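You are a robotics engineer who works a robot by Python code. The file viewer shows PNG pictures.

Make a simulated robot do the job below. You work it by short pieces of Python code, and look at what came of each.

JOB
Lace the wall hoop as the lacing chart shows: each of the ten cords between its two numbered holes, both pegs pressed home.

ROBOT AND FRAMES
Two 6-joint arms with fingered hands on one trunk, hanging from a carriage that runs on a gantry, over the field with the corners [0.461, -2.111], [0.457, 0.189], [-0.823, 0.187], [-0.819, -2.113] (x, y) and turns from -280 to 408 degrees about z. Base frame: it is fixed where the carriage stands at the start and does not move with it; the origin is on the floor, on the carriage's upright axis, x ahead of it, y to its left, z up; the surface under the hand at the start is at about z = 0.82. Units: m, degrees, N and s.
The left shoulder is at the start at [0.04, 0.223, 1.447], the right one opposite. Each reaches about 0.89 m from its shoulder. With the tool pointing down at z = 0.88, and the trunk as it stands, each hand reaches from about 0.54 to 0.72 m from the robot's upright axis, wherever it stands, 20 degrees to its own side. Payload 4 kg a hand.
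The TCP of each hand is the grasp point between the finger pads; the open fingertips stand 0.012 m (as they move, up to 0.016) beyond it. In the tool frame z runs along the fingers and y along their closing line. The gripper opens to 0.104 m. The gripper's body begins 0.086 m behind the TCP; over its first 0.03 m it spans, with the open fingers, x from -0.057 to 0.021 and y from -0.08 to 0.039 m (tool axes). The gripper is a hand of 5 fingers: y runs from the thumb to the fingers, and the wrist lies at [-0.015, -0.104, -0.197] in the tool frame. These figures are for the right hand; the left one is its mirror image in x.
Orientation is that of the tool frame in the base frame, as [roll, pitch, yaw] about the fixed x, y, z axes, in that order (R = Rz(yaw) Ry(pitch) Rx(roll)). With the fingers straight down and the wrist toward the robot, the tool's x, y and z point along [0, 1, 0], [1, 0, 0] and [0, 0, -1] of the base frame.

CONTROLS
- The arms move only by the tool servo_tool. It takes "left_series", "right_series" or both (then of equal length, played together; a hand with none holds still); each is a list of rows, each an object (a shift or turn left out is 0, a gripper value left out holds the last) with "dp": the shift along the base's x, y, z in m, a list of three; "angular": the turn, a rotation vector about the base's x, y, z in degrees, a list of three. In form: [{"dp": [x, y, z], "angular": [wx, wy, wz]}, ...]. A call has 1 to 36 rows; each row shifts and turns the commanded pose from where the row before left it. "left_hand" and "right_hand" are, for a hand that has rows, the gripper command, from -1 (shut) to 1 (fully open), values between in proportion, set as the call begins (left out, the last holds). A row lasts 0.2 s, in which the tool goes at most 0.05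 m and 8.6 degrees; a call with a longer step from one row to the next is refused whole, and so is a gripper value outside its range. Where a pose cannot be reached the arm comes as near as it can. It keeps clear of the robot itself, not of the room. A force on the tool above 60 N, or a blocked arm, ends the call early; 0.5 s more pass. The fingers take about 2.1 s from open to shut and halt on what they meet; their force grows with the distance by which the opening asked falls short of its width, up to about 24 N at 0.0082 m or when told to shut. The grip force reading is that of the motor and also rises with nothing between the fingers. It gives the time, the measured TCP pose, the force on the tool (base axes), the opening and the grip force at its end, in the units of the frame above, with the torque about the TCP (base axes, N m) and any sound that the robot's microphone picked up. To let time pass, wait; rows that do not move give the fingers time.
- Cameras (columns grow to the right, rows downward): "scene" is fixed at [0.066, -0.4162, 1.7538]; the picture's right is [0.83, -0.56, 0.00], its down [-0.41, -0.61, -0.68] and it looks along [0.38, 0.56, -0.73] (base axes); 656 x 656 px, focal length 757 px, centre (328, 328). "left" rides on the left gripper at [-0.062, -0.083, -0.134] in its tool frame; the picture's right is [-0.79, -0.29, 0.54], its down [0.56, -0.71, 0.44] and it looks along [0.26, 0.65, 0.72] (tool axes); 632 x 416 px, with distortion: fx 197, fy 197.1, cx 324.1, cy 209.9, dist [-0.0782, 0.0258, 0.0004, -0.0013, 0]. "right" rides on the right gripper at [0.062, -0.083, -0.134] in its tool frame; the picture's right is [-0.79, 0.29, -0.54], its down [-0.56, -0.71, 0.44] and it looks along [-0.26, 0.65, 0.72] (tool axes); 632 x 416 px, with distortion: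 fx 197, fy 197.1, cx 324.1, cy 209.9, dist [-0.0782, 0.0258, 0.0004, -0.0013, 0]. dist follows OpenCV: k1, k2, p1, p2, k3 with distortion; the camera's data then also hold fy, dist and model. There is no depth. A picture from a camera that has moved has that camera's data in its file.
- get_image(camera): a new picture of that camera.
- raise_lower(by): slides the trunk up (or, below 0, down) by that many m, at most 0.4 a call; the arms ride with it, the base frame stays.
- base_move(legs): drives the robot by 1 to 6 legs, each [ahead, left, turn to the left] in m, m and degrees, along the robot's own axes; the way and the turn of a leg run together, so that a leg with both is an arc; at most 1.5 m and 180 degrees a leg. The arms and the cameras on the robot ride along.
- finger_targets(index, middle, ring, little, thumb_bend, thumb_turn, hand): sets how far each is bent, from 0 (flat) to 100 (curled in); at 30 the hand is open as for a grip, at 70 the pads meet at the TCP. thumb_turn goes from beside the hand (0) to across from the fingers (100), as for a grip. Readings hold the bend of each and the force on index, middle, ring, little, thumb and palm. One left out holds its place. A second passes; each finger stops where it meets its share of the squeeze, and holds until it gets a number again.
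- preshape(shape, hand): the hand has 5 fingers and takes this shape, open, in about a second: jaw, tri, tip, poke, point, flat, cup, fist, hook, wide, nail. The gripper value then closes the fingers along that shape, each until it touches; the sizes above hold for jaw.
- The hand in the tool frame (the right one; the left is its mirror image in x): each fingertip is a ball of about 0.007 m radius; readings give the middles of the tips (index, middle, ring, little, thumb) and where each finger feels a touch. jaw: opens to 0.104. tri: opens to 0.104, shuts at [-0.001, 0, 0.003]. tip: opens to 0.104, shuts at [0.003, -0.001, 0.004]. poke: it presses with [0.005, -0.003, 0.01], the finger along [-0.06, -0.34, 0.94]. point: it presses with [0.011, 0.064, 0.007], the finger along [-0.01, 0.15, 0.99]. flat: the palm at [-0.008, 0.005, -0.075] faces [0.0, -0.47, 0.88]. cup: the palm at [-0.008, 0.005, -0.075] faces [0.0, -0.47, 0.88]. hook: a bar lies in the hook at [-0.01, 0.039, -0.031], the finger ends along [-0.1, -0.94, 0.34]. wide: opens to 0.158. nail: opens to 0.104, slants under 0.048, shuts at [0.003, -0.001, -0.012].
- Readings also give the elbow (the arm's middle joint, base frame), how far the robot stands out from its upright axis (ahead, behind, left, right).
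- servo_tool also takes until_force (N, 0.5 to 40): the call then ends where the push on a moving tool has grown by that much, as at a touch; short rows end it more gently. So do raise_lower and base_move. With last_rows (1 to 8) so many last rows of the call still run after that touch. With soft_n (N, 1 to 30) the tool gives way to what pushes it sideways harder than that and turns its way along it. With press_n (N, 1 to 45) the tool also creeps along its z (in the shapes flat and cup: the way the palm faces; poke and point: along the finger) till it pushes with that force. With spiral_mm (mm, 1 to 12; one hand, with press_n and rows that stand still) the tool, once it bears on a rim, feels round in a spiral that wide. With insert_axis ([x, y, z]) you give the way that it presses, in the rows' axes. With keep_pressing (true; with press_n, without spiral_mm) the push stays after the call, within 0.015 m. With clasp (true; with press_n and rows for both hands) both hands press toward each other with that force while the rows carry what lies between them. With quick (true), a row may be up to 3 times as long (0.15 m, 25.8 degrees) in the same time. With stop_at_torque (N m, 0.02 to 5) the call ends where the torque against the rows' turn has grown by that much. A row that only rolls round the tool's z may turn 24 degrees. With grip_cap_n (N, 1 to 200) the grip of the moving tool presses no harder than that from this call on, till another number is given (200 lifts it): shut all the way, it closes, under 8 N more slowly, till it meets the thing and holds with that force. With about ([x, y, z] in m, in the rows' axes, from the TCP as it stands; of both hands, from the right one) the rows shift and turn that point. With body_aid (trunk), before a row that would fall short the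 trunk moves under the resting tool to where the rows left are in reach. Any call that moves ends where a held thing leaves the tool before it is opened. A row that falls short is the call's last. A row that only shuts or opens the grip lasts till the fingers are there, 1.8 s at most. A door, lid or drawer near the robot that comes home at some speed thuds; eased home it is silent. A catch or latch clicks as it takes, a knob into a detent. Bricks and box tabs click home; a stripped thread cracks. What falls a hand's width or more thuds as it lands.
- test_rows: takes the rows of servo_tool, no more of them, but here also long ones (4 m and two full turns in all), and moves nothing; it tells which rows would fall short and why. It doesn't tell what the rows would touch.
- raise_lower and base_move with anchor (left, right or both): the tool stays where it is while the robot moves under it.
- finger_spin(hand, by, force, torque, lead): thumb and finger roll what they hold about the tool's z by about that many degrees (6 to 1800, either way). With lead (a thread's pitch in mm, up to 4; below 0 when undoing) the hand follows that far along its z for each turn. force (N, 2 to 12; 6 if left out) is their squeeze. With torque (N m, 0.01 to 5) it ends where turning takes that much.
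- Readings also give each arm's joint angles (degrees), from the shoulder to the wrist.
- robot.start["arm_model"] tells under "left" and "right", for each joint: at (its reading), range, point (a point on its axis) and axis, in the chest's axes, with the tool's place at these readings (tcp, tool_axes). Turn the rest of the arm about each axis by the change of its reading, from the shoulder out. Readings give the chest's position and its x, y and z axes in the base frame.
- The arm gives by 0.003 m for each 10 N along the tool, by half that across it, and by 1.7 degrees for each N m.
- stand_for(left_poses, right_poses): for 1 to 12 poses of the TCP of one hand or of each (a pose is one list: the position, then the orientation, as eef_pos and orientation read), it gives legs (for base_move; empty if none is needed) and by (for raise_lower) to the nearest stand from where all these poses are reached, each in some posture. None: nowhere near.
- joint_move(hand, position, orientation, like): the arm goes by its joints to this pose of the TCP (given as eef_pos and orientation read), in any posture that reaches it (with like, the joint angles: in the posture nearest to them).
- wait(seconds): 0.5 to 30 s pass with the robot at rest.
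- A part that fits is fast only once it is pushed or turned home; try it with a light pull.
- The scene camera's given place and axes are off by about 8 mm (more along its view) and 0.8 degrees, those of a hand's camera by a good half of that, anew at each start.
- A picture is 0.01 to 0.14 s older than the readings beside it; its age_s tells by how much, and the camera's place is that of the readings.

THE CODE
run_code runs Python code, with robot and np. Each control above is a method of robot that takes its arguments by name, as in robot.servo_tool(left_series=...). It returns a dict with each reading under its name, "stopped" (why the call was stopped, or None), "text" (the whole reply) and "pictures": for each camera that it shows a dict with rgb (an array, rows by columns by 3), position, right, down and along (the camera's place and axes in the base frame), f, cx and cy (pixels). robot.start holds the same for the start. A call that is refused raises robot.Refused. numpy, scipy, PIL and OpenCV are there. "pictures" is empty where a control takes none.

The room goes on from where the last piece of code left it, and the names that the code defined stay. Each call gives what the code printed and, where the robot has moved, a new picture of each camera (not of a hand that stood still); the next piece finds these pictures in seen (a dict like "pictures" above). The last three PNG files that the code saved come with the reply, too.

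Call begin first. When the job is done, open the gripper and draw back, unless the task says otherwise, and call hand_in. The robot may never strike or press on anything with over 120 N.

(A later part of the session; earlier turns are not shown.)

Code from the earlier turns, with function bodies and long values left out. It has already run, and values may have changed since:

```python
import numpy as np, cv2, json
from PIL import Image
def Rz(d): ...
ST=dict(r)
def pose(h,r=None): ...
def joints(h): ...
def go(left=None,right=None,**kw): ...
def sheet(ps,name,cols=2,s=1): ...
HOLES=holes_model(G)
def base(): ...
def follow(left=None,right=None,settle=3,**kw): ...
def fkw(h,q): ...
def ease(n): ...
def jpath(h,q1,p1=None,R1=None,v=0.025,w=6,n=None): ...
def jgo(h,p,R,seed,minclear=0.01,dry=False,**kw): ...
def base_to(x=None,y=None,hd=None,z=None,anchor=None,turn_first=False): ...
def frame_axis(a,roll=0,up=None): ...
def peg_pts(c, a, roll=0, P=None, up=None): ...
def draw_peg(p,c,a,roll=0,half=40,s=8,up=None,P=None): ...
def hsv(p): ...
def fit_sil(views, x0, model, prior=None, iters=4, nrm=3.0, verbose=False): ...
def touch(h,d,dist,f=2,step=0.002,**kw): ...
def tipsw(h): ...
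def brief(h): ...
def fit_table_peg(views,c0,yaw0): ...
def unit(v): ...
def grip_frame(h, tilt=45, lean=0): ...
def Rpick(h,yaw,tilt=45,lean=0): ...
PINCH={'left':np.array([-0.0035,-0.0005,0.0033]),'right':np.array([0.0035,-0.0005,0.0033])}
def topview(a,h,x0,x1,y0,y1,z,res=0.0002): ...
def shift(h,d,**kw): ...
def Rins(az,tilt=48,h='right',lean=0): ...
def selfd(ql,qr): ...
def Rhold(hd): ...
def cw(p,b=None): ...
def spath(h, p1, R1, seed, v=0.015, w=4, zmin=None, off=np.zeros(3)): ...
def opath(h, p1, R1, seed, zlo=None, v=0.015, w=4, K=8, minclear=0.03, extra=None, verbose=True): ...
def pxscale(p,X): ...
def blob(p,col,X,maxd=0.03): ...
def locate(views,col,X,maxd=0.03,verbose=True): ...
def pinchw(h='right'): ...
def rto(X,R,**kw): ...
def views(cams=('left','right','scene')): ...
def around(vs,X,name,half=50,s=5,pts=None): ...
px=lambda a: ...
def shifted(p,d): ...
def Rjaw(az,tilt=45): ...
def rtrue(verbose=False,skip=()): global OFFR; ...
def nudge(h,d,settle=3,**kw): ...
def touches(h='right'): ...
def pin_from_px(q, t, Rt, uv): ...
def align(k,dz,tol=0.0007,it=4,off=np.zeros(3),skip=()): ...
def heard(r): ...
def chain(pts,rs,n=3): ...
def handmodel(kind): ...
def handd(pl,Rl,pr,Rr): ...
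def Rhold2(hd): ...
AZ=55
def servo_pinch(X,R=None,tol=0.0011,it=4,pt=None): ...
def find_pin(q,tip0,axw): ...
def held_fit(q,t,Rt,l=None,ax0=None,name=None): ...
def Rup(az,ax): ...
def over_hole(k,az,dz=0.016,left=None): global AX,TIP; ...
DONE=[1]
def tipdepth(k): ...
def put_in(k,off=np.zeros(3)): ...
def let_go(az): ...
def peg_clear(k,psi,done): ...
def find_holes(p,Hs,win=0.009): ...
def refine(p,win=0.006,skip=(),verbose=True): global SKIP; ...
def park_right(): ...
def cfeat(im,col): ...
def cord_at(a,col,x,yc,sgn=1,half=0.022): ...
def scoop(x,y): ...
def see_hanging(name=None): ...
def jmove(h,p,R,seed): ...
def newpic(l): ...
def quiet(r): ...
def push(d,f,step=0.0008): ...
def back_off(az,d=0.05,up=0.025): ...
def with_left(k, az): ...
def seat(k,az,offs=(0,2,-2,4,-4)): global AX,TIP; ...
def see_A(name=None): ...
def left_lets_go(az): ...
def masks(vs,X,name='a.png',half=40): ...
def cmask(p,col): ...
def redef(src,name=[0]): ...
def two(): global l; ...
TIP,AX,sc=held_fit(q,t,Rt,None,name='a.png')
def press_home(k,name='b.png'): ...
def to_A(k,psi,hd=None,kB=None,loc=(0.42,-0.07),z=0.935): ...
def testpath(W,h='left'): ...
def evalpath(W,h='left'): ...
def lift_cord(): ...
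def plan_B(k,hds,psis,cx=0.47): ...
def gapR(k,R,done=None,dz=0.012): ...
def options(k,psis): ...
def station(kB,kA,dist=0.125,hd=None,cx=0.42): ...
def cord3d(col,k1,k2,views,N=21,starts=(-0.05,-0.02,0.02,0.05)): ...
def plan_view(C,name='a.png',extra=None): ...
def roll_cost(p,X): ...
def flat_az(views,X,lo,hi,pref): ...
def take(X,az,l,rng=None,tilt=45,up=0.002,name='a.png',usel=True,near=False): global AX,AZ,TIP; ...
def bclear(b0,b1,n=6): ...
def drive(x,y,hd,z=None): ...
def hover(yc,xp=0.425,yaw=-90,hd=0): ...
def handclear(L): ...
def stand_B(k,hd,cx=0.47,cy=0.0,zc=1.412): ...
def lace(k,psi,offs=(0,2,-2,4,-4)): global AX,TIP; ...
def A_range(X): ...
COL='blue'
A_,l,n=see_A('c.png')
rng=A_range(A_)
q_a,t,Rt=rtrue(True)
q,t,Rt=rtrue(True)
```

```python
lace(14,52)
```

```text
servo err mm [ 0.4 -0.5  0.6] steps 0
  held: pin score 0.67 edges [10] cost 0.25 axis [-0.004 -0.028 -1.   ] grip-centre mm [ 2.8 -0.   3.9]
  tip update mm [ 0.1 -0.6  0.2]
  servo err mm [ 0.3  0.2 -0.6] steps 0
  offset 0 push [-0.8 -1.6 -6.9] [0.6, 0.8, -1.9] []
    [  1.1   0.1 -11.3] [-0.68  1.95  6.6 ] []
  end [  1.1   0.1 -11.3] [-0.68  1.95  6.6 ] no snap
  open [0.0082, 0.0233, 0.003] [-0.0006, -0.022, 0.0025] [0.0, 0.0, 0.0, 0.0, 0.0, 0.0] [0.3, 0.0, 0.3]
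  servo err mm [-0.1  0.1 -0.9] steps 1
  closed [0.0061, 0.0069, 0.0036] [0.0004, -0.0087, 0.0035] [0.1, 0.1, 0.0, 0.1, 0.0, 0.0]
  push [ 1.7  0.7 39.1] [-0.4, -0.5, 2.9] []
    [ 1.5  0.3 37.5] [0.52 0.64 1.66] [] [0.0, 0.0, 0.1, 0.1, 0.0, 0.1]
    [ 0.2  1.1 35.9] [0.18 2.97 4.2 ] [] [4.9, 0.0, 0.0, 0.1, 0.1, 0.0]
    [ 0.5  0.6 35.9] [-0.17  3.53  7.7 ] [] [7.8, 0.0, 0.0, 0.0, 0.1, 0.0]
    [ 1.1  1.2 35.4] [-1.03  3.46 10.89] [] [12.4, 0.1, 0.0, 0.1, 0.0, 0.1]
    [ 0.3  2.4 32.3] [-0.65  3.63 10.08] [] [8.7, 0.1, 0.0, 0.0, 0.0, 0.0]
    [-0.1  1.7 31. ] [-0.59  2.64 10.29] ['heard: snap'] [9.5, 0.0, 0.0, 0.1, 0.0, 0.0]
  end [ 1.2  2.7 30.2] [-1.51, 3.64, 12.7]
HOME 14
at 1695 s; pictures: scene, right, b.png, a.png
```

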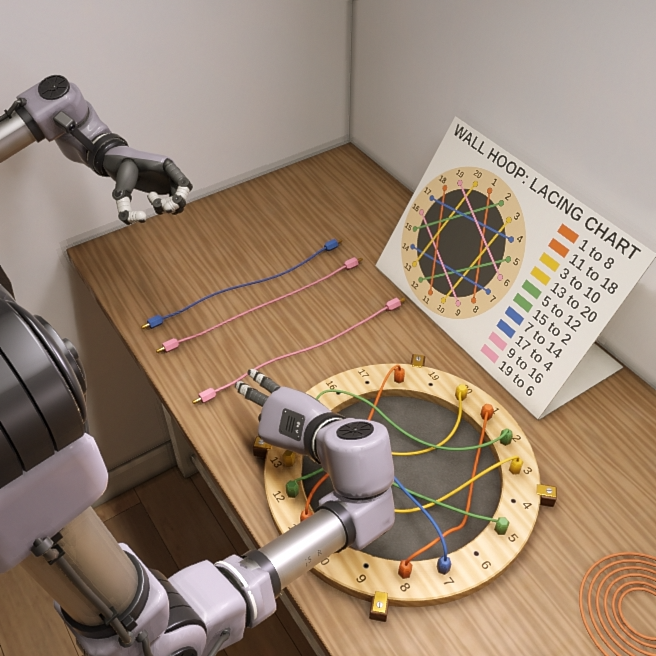

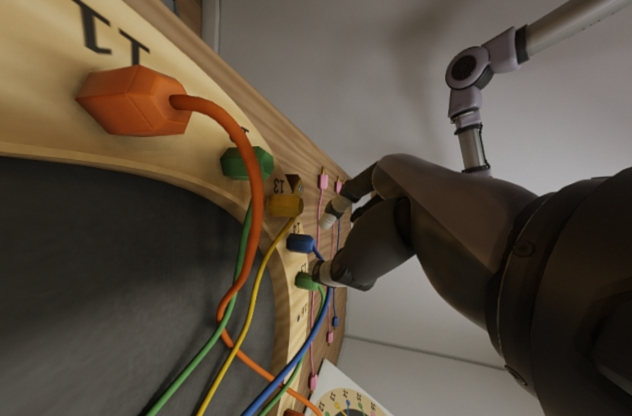

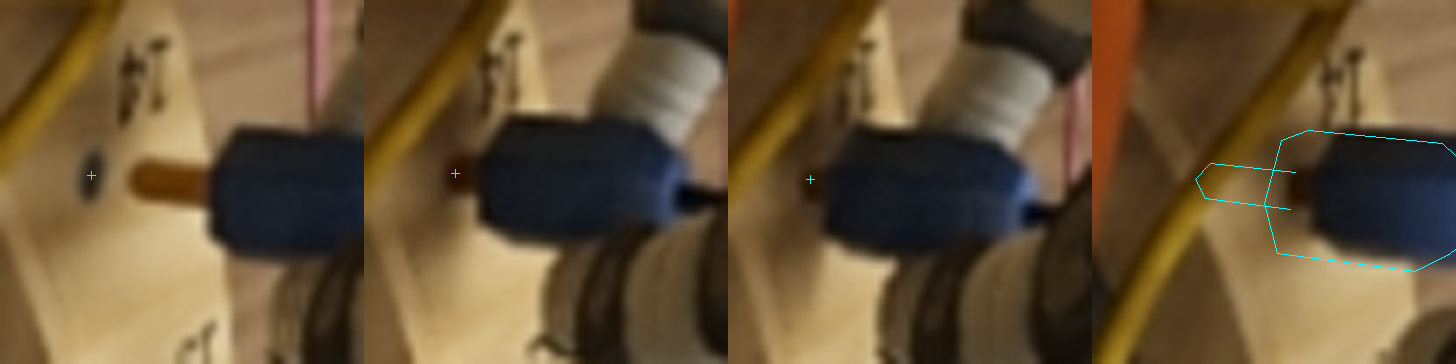

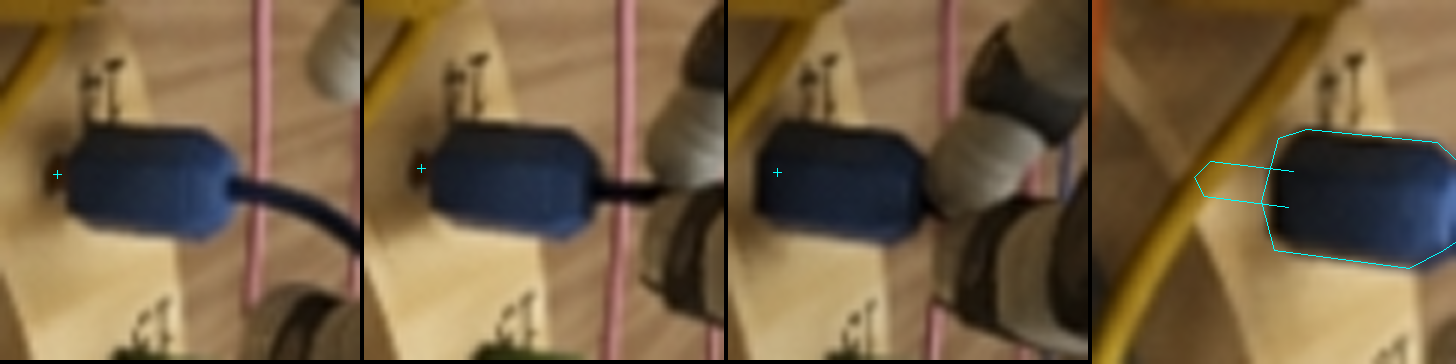

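```python
def park_right():
    b=base(); go(right=(cw([0.36,-0.15,0.995]),Rins(b[2]+35,45)),v=0.025)
back_off(52,d=0.005,up=0.065); park_right()
a=hover(0.505)
print(cord_at(a,COL,0.425,0.505,-1),joints('left'),tipsw('left')[[0,4]],ST['left_grip_width'])
Image.fromarray(topview(a,'left',0.29,0.50,0.42,0.57,0.8225,0.0003)).save('a.png')
```

```text
drive clearance (0.06871484108137642, 'wally', 10, 'left') turn first
base [-0.0136  0.1825  0.      1.4199]
left opath n 15 margin 17 clear 0.068 wally 10 zmin 0.900 x 0.39..0.44 [ 13.  22.  85.  59. -98. -86.]
(0.5093, 2.7, 51) [ 15.   19.3  74.5  55.5 -93.2 -94.2] [[0.4188 0.4893 0.8646]
 [0.4253 0.5161 0.8647]] 0.0128
at 1709 s; pictures: scene, right, left, a.png
```

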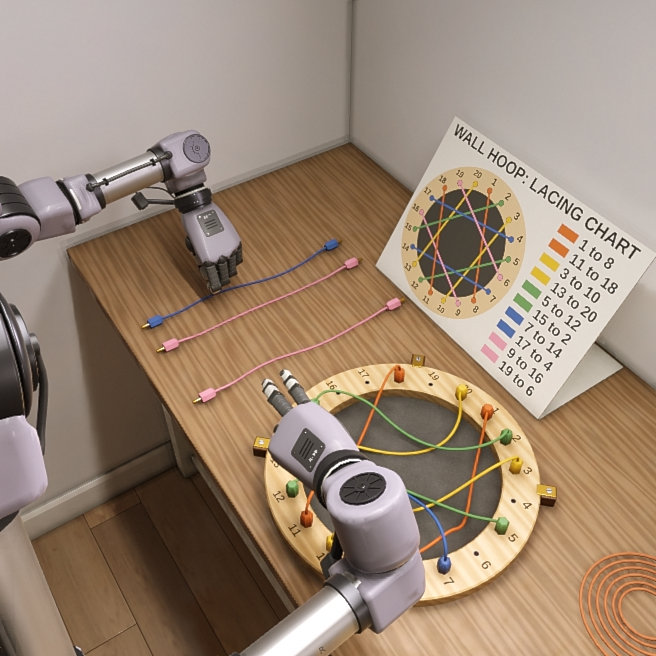

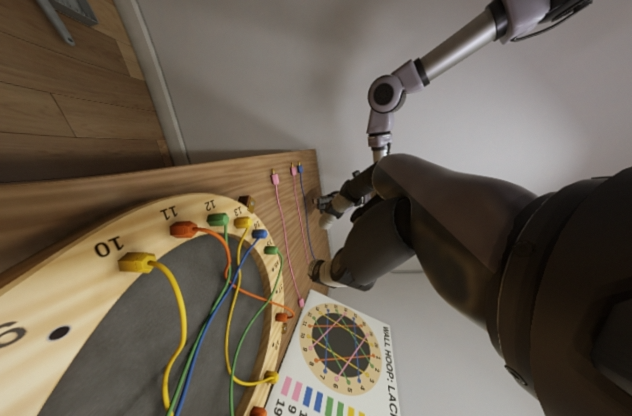

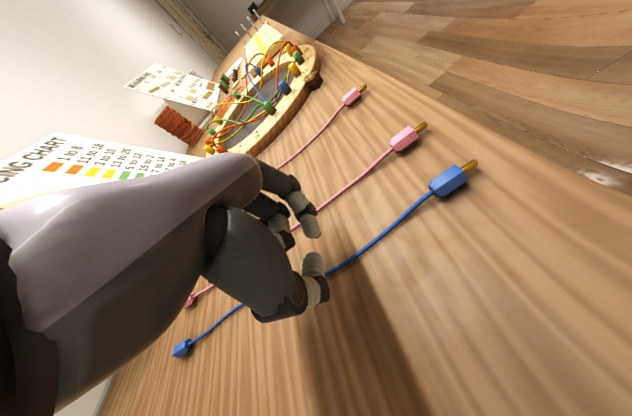

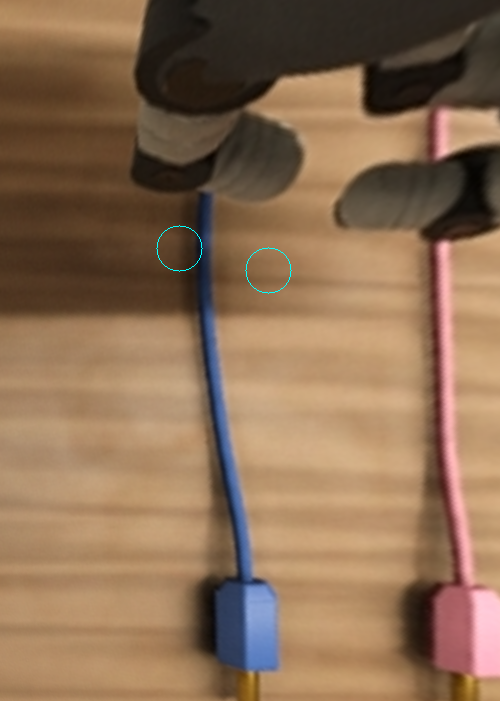

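```python
scoop(0.425,0.5088); print(joints('left'),pose('left')[0])
for k in (17,4): print(k,[(a,round(peg_clear(k,a,DONE)*1000)) for a in range(-30,100,10)])
plan_B(17,(5,10,15),(30,40)); plan_B(4,(-15,0),(20,30,40))
```

```text
down [[0.4218, 0.4978, 0.8278], [0.4285, 0.5238, 0.8273]] [1.7, 0.1, 0.1, 0.0, 1.6, 0.0]
  lifted [-0.006, 0.0024, -0.0116] [-0.0015, -0.0082, -0.0134]
[ 16.2  19.7  71.4  55.7 -92.5 -96.1] [0.4293 0.5111 0.8473]
17 [(-30, 23), (-20, 17), (-10, 16), (0, 21), (10, 24), (20, 20), (30, 17), (40, 15), (50, 12), (60, 8), (70, 2), (80, -5), (90, -9)]
4 [(-30, -9), (-20, -8), (-10, -2), (0, 5), (10, 13), (20, 21), (30, 22), (40, 17), (50, 13), (60, 7), (70, 2), (80, 0), (90, -1)]
5 30 [ 0.47 -0.  ] gap 0.0174 [(True, 4, 0.026, [3, -4, 67, -116, 61, 32]), (True, 3, 0.109, [1, -5, 85, -123, 69, 47])]
5 40 [ 0.47 -0.  ] gap 0.0149 [(True, 5, 0.026, [8, -3, 61, -116, 70, 27]), (True, 5, 0.109, [6, -3, 79, -120, 77, 42])]
10 30 [ 0.47 -0.  ] gap 0.0174 [(True, 2, 0.026, [1, -6, 69, -116, 56, 34]), (True, 2, 0.109, [-1, -6, 87, -125, 65, 50])]
10 40 [ 0.47 -0.  ] gap 0.0149 [(True, 4, 0.026, [6, -4, 64, -116, 65, 29]), (True, 4, 0.109, [4, -4, 82, -121, 73, 45])]
15 30 [0.47 0.  ] gap 0.0174 [(True, 1, 0.026, [-1, -7, 72, -117, 52, 36]), (True, 1, 0.109, [-3, -7, 90, -127, 61, 53])]
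15 40 [0.47 0.  ] gap 0.0149 [(True, 4, 0.026, [3, -4, 67, -116, 61, 32]), (True, 3, 0.109, [1, -5, 85, -123, 69, 47])]
-15 20 [0.472 0.001] gap 0.0206 [(True, 5, 0.026, [9, -3, 60, -116, 70, 27]), (True, 5, 0.105, [6, -3, 79, -120, 77, 42])]
-15 30 [0.472 0.001] gap 0.0218 [(True, 6, 0.023, [15, -2, 53, -117, 78, 21]), (True, 6, 0.101, [12, -2, 73, -119, 86, 36])]
-15 40 [0.472 0.001] gap 0.0168 [(True, 7, 0.017, [21, -1, 44, -119, 85, 15]), (True, 7, 0.099, [17, -1, 65, -120, 93, 30])]
0 20 [0.47 0.  ] gap 0.0206 [(True, 2, 0.026, [1, -6, 69, -116, 56, 34]), (True, 2, 0.105, [-1, -6, 87, -125, 65, 50])]
0 30 [0.47 0.  ] gap 0.0218 [(True, 4, 0.023, [6, -4, 64, -116, 65, 29]), (True, 4, 0.101, [4, -4, 82, -121, 73, 45])]
0 40 [0.47 0.  ] gap 0.0168 [(True, 6, 0.017, [11, -2, 57, -116, 74, 24]), (True, 6, 0.099, [9, -2, 76, -119, 82, 39])]
at 1718 s; pictures: scene, left
```

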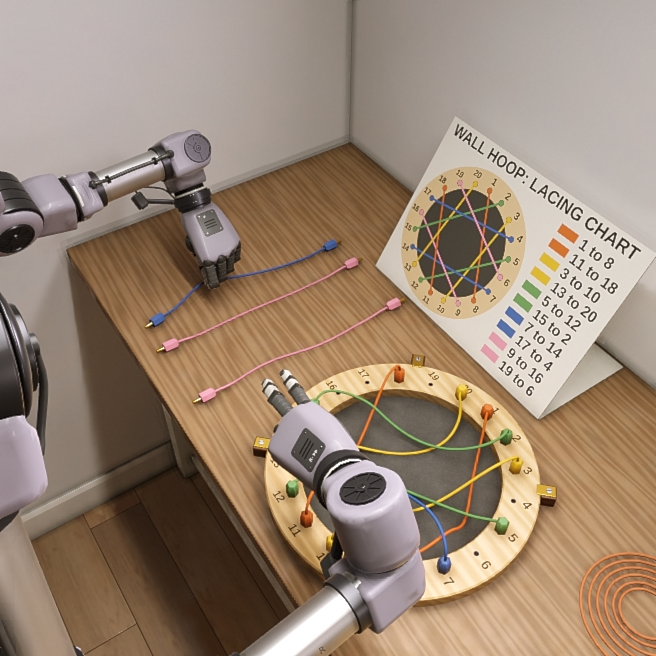

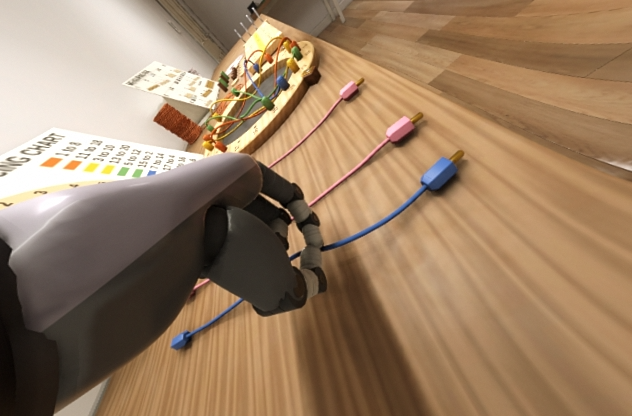

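```python
go(right=(cw([0.34,-0.15,1.02]),None),v=0.02)
lift_cord()
OFFB=np.array([0.012,0.003,-0.243]); OFFA=np.array([-0.02,0.008,-0.094])
stand_B(17,3)
B,A_,l=see_hanging('a.png')
```

```text
lift path (True, 24, 0.062, array([ 15.,  38., 116.,  69., -86.,   9.]))
left opath n 17 margin 14 clear 0.073 wally 4 zmin 1.126 x 0.43..0.47 [  24.   14.   99.  101. -101.   12.]
  drive clearance (0.18535216685263978, 'chart', 10, 'left') 
base [0.0616 0.157  3.3    1.4532]
  hole in chest frame [ 0.4701 -0.0038] [  28.   -3.   97.   84. -104.   13.] [0.5166 0.1788 1.1848]
[('left', ([224.0, 370.9], 251)), ('right', None), ('scene', ([367.9, 338.7], 309))]
  -> [0.5295 0.1817 0.9418] [0.1, 0.1]
[('left', ([287.0, 335.1], 371)), ('right', None), ('scene', ([348.0, 267.9], 352))]
  -> [0.4961 0.1898 1.0914] [0.1, 0.0]
  offsets [ 0.013   0.0022 -0.243 ] [-0.0198  0.0122 -0.0934]
at 1742 s; pictures: scene, right, left, a.png
```

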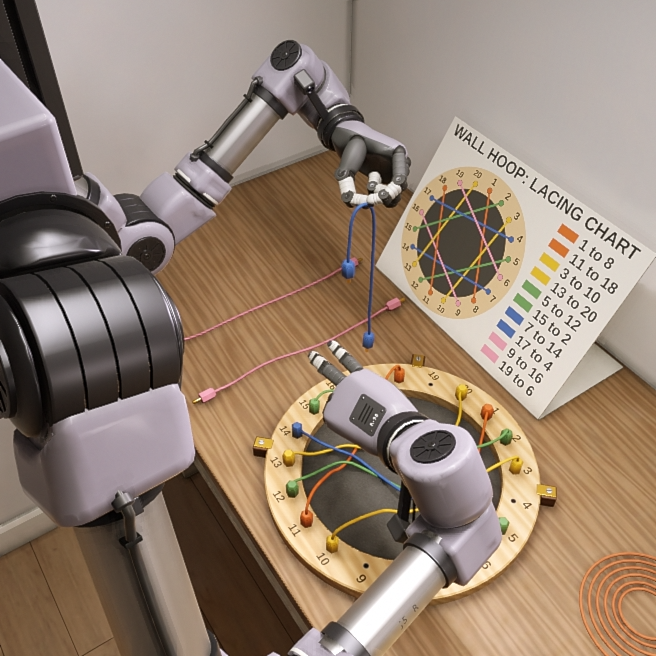

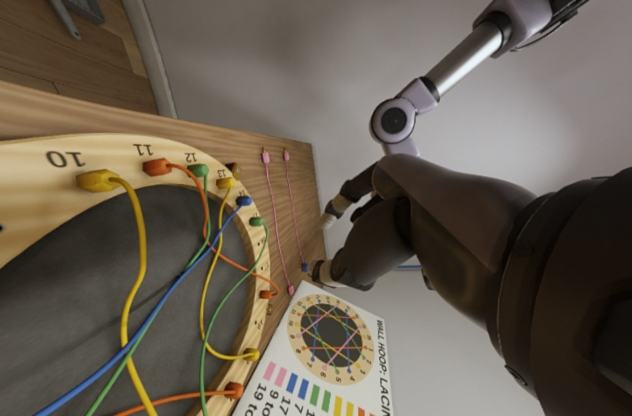

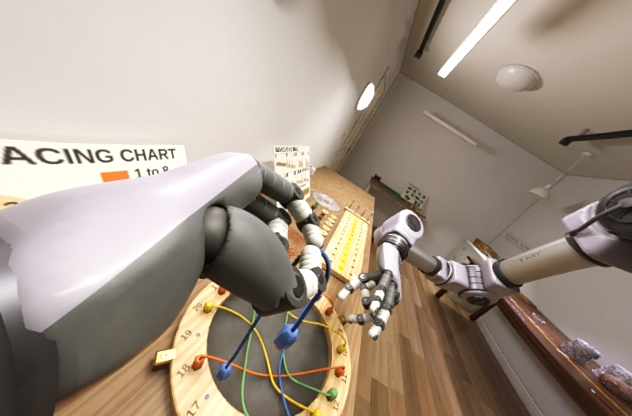

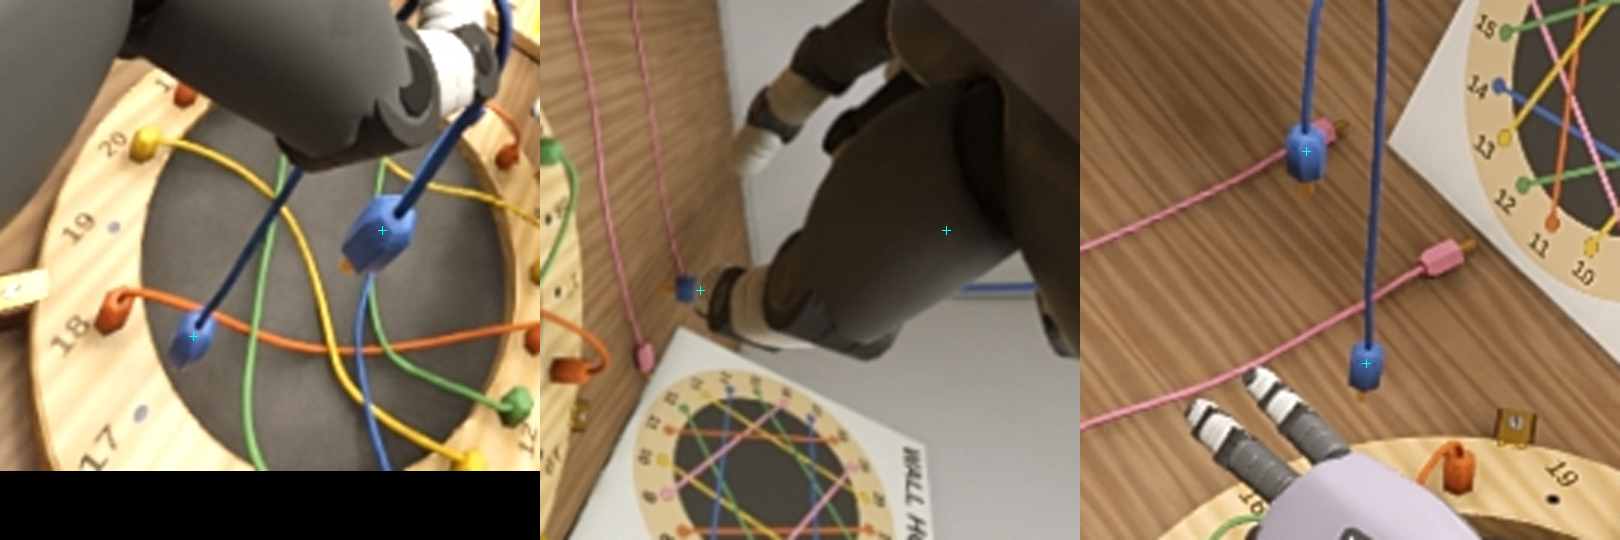

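```python
OFFA=Rz(-base()[2])@(A_-pose('left')[0]); hd=base()[2]
take(B-[0,0,0.002],hd+35,l,rng=(hd+20,hd+70),usel=False,name='b.png')
options(17,(22,28,34))
with_left(17,28); q,t,Rt=rtrue()
around([q],HOLES[16]+[0,0,0.014],'a.png',70,6,HOLES[14:19])
```

```text
peg [0.5291 0.182  0.9408] moved mm [-0.4  0.2  1.1] [('left', 270), ('right', 354)]
   right [1.01 1.31 1.58 1.91 2.58 3.62 3.75 3.3  2.56 1.79 1.18 1.  ]
   corner at 55 -> approach 49.3
  peg [0.5297 0.182  0.941 ] moved mm [0.7 0.  0.2] [('left', 270), ('right', 382)]
  hand gap 0.117
  servo err mm [0.2 0.6 0.4] steps 3
  peg off by px 0.12347636355047142
  grip [11.7, 0.0, 0.1, 0.0, 11.8, 0.0] [0.0058, 0.0077, 0.0008] [-0.0006, -0.0146, 0.0039] 0.01
  held: pin score 0.67 edges [9] cost 0.18 axis [-0.074 -0.002 -0.997] grip-centre mm [ 1.8 -0.2  2. ]
22 True [  -0.   -6.   70. -117.   53.   31.] 2 gap 0.0197 clear 0.028 hoop
28 True [   2.   -5.   67. -116.   59.   28.] 3 gap 0.0179 clear 0.028 hoop
34 True [   5.   -4.   64. -116.   64.   25.] 4 gap 0.0163 clear 0.028 hoop
OFF right [-0.0027  0.0016  0.0009] [ 0.2 -0.1  0.1] []
  right holes [16, 17, 19] shift [ 1.7 -3.5 -1.1] res 0.04
  held: pin score 0.63 edges [7] cost 0.11 axis [-0.031  0.008 -0.999] grip-centre mm [ 1.2 -0.3  1.9]
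  tip-hole mm [-2.   0.7 19. ] [   1.   -6.   76. -120.   62.   34.]
at 1770 s; pictures: scene, right, left, b.png, a.png
```

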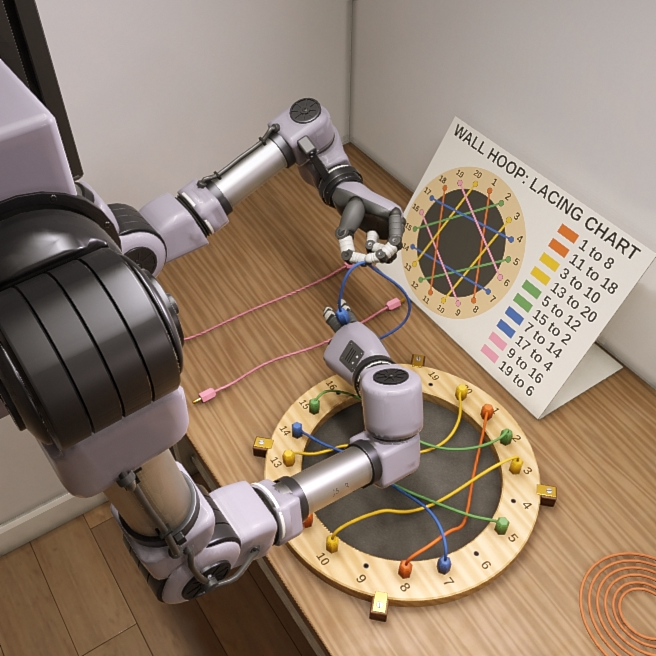

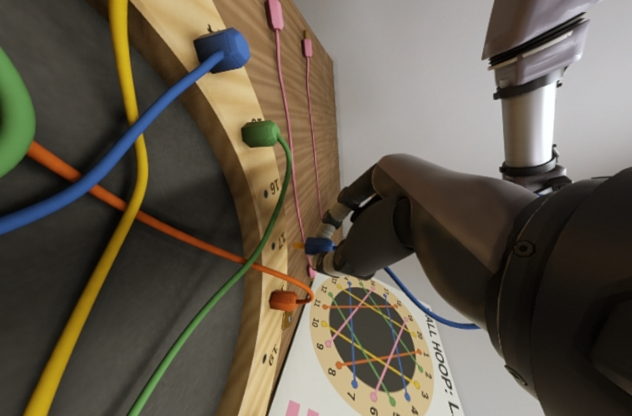

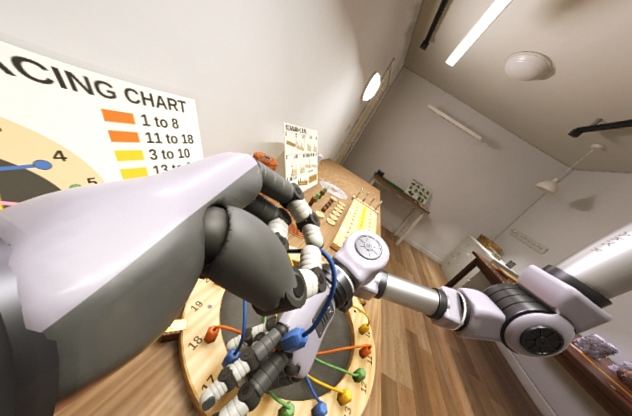

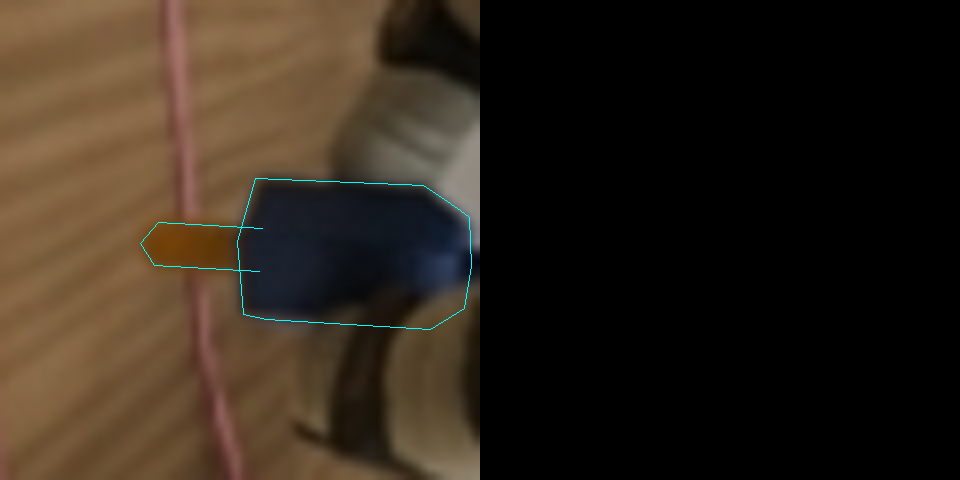

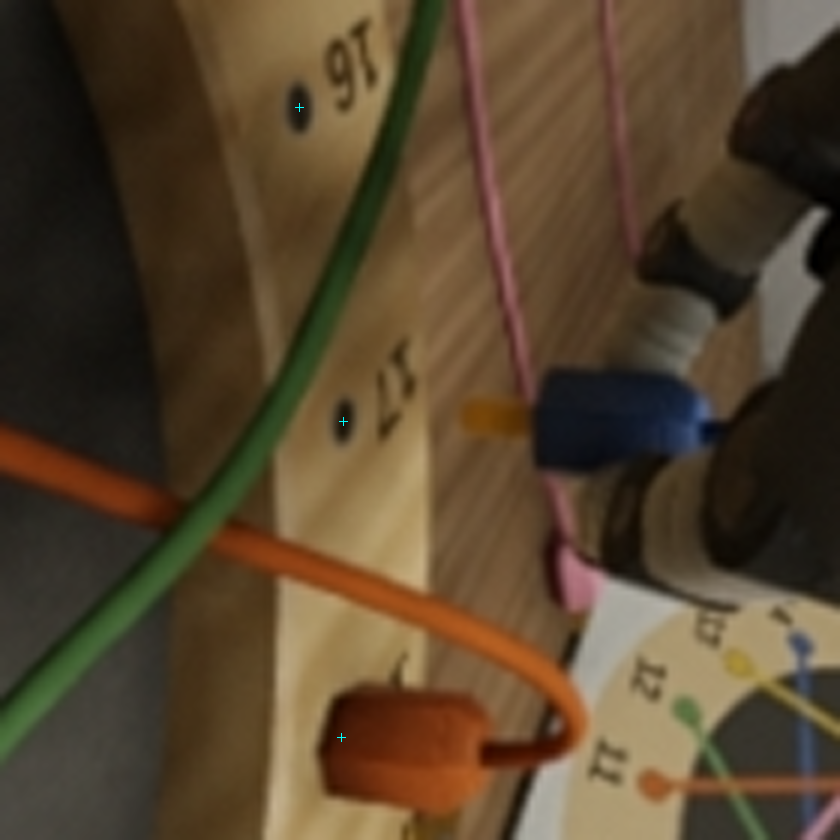

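```python
def approach(k,nb):
    q_a,t,Rt=servo_pinch(HOLES[k-1]+[0,0,0.013],pt=TIP,tol=0.0009); q_a,t,Rt=rtrue(True)
    nudge('right',[0,0,-0.007]); q,t,Rt=rtrue(True); print(((t+Rt@TIP-HOLES[k-1])*1000).round(1),ST['right_mean force'])
    around([q_a,q],HOLES[k-1]+[0,0,0.014],'a.png',50,6,np.vstack([HOLES[np.array(nb)-1],t+Rt@TIP]))
approach(17,[16,17,19])
```

```text
servo err mm [ 0.4 -0.4 -0.5] steps 1
  right holes [16, 17, 19] shift [ 0.2 -2.6 -1.5] res 0.02
  right holes [16, 19] shift [ 1.7 -1.4 -0.6] res 0.02
[-0.7  0.4  8. ] [-0.24, 0.11, 0.13]
at 1773 s; pictures: scene, right, a.png
```

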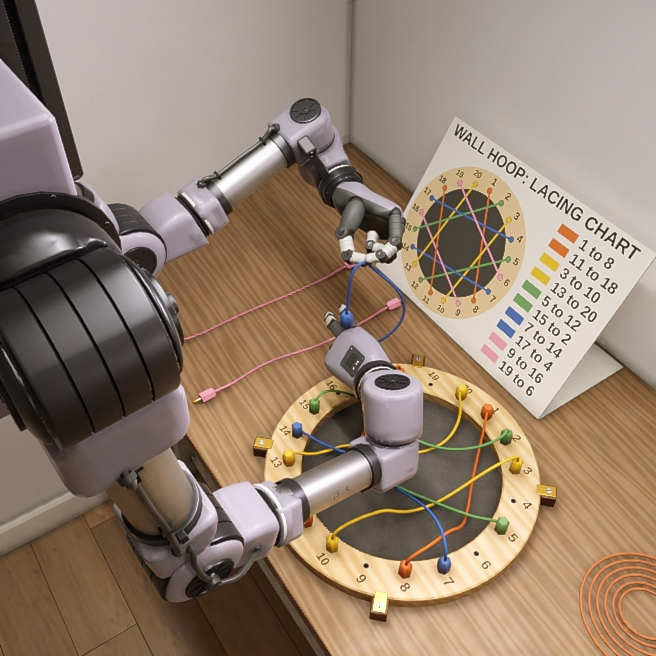

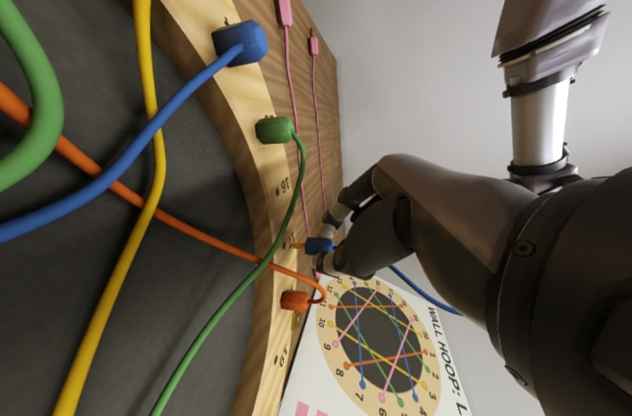

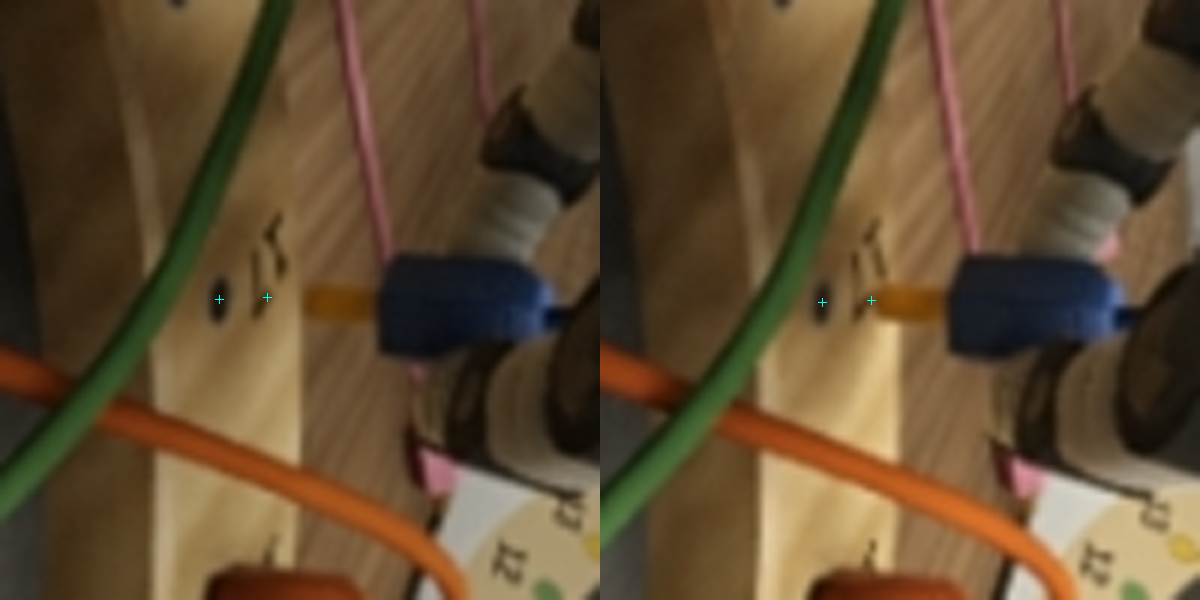

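```python
lace(17,28,(0,-2,2,-4,4))
```

```text
servo err mm [0.2 1.4 0.2] steps 1
  held: pin score 0.69 edges [4] cost 0.06 axis [-0.042 -0.007 -0.999] grip-centre mm [ 1.1 -0.3  1.6]
  tip update mm [-0.3 -0.4  0.2]
  servo err mm [-0.3 -0.4  0.3] steps 2
  offset 0 push [ 0.  -0.   0.2] [-0.1, 0.4, 0.9] []
  held: pin score 0.67 edges [16] cost 0.09 axis [-0.05  -0.023 -0.999] grip-centre mm [ 1.2 -0.4  1.7]
  servo err mm [-0.4  0.1  0.3] steps 2
  offset -2 push [-0.4 -1.5 -0.3] [-1.5, -0.8, 1.7] []
  held: pin score 0.67 edges [3] cost 0.07 axis [-0.064 -0.032 -0.997] grip-centre mm [ 1.  -0.3  2.1]
  servo err mm [-0.2  0.2 -0.2] steps 2
  offset 2 push [ 2.3  2.  -0.8] [1.0, 0.5, 1.2] []
  held: pin score 0.63 edges [4] cost 0.12 axis [-0.058  0.005 -0.998] grip-centre mm [0.7 0.  1.4]
  servo err mm [-0.5 -0.1 -0.2] steps 1
  offset -4 push [-2.9 -2.8 -8.4] [0.3, 0.8, 1.3] []
    [ -3.4  -2.3 -13.2] [-0.48 -0.14  5.81] []
  end [ -3.2  -2.3 -13.3] [-0.48 -0.14  5.81] no snap
  open [0.0083, 0.0238, 0.0036] [-0.0002, -0.0216, 0.0032] [0.0, 0.1, 0.0, 0.1, 0.0, 0.0] [0.6, 0.3, -0.6]
  servo err mm [ 0.8 -0.1  0.2] steps 0
  closed [0.006, 0.0067, 0.003] [0.0, -0.0084, 0.0026] [0.0, 0.0, 0.0, 0.0, 0.0, 0.0]
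  push [-1.2 -1.3 32.1] [-1.8, -0.5, 4.0] []
    [-1.3 -0.9 32. ] [-1.65  0.08  7.38] [] [3.4, 0.1, 0.0, 0.0, 0.0, 0.1]
    [-0.9  0.2 31.3] [-2.3   0.08  9.08] [] [4.7, 0.0, 0.1, 0.0, 0.0, 0.0]
    [-1.   0.5 30.6] [-3.69  0.64 13.16] [] [7.1, 0.0, 0.0, 0.0, 0.1, 0.0]
    [-1.6  0.6 30. ] [-3.37  0.04 15.78] [] [9.8, 0.1, 0.0, 0.1, 0.0, 0.1]
    [-1.8  0.6 29.6] [-4.33  0.47 19.19] [] [11.6, 0.0, 0.0, 0.1, 0.1, 0.0]
NOT HOME 17
at 1846 s; pictures: scene, right, c.png, b.png, a.png
```

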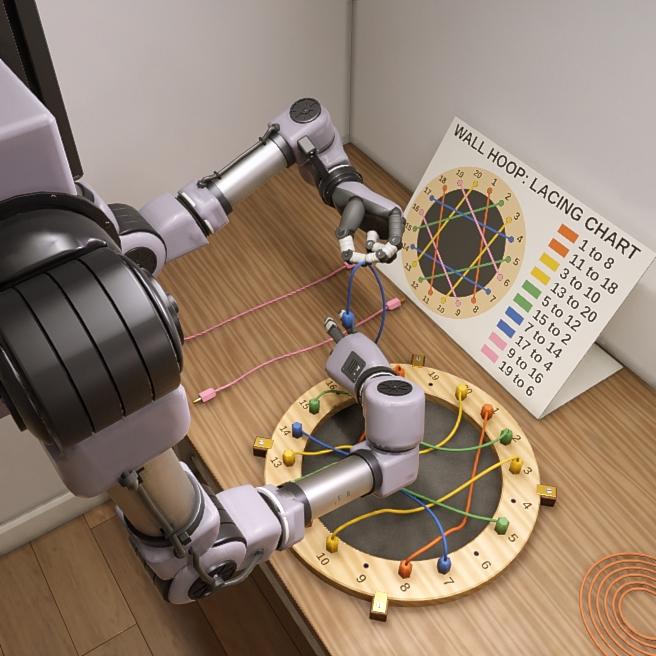

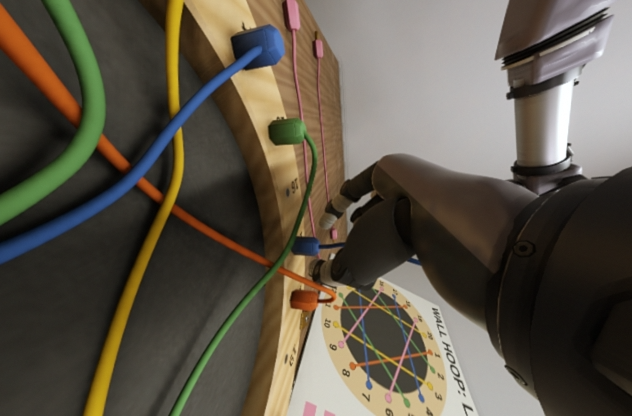

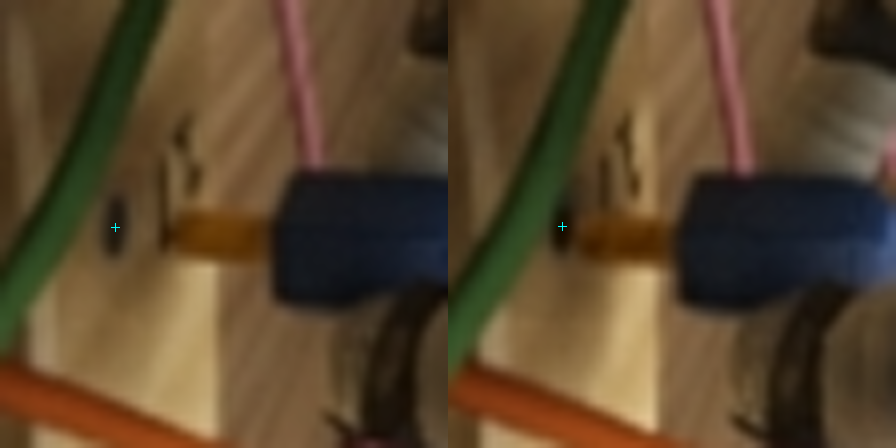

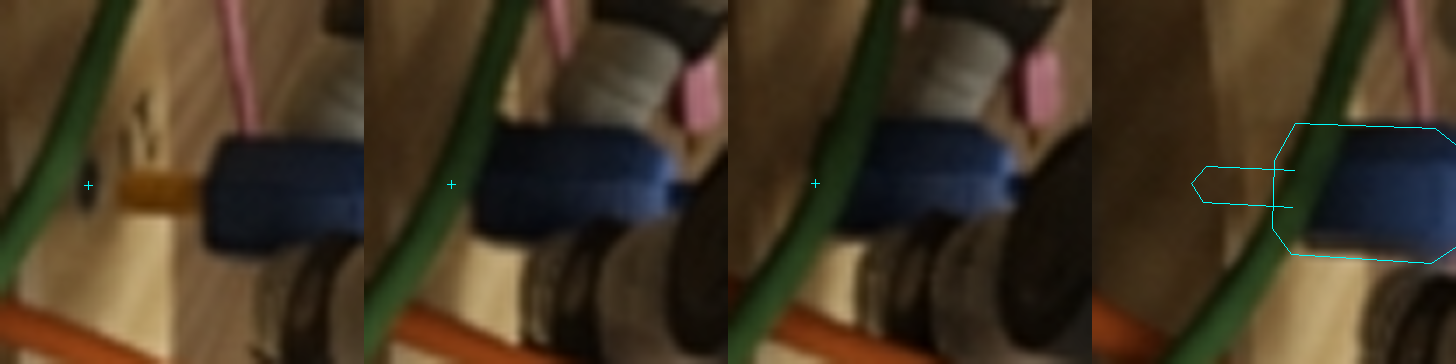

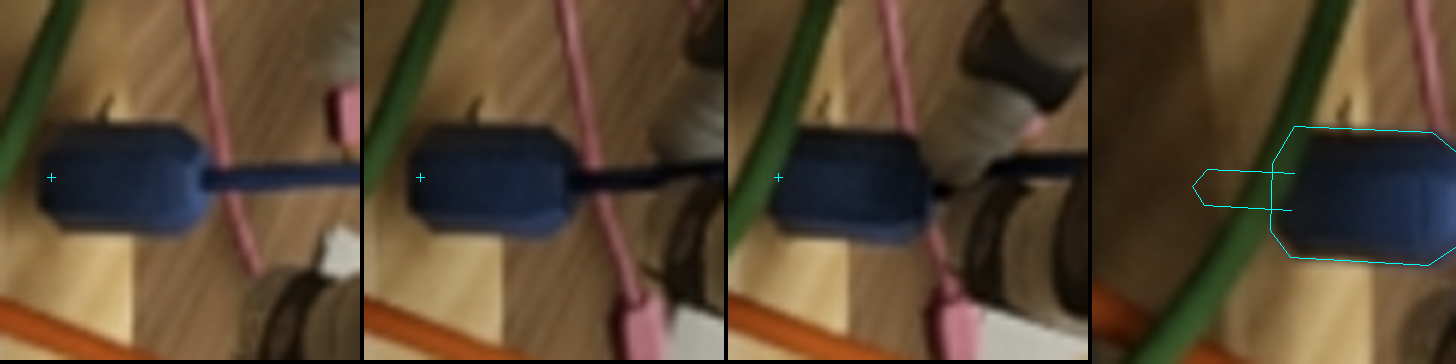

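```python
SOUNDS=[]
def upd(r):
    global ST
    for k,v in r.items():
        if k not in('pictures',): ST[k]=v
    if r.get('stopped'): print('STOPPED:',r['stopped'])
    h=heard(r)
    if h: SOUNDS.append((r.get('time'),h)); print('   [sound]',h)
    return r
shift('right',[0,0,0.014],v=0.005); upd(robot.wait(seconds=0.5)); q,t,Rt=rtrue(True)
sheet([draw_peg(q,HOLES[k-1]+[0,0,0.0115],[0,0,-1],half=28,s=9) for k in (17,18,15)],'a.png',3)
```

```text
right holes [16, 19] shift [ 0.8 -3.4 -1.7] res 0.03
at 1848 s; pictures: scene, right, a.png
```

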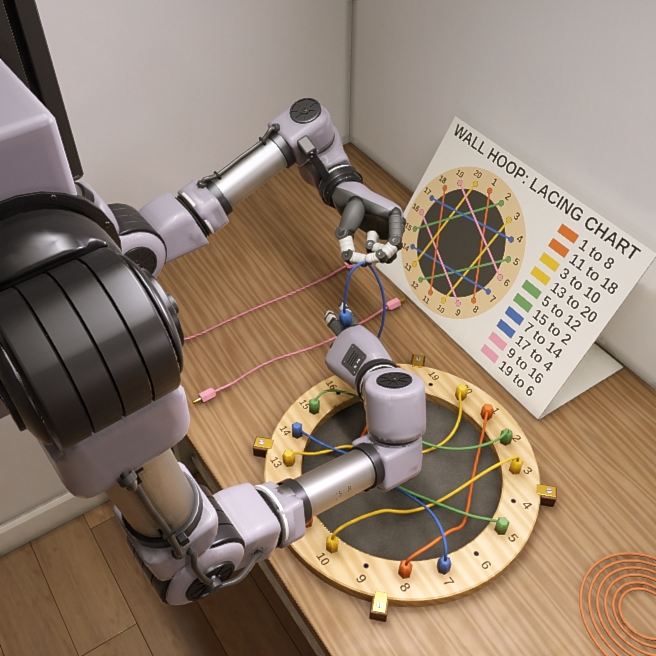

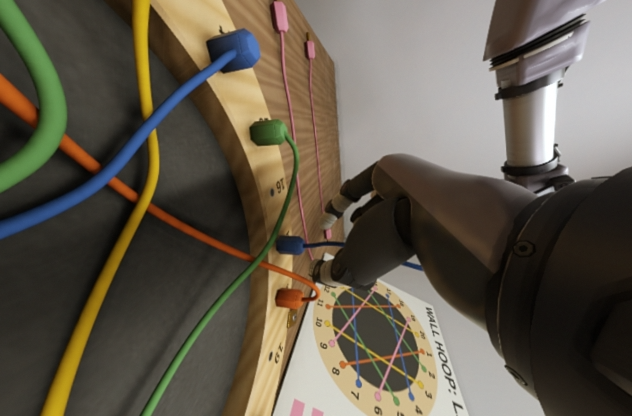

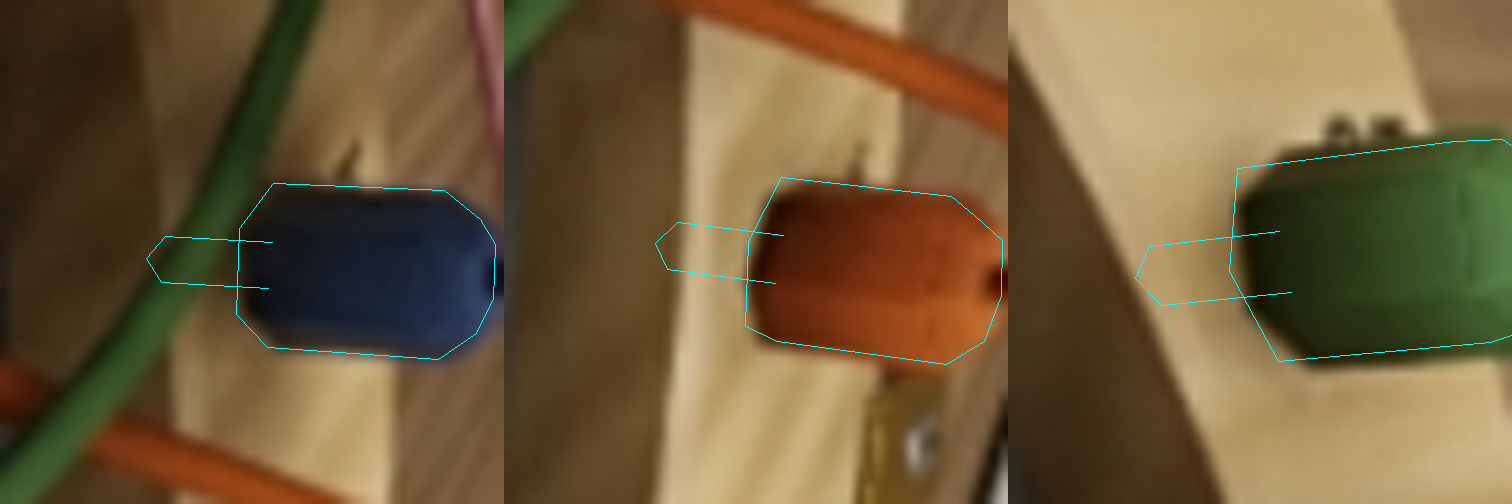

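```python
X=HOLES[16]+[0,0,0.0145]
q,t,Rt=rtrue(); shift('right',X+[0,0,0.003]-(t+Rt@PINCH['right']),v=0.005); q,t,Rt=servo_pinch(X); print(ST['right_mean force'])
quiet(robot.finger_targets(index=63,thumb_bend=64,hand='right')); quiet(robot.wait(seconds=0.6)); print(ST['right_finger forces'])
quiet(robot.finger_targets(index=67,thumb_bend=66,hand='right')); quiet(robot.wait(seconds=1.2)); print(ST['right_finger forces'],ST['right_mean force'],ST['right_grip_width'])
q,t,Rt=rtrue(); sheet([draw_peg(q,HOLES[16]+[0,0,0.0115],[0,0,-1],half=32,s=8)],'a.png',1)
```

```text
servo err mm [ 0.2 -0.6  0.5] steps 2
[-0.16, -0.36, 0.1]
[0.1, 0.0, 0.0, 0.0, 3.5, 0.0]
[6.4, 0.0, 0.0, 0.0, 6.7, 0.1] [-0.1, -0.25, 2.53] 0.0109
at 1857 s; pictures: scene, right, a.png
```

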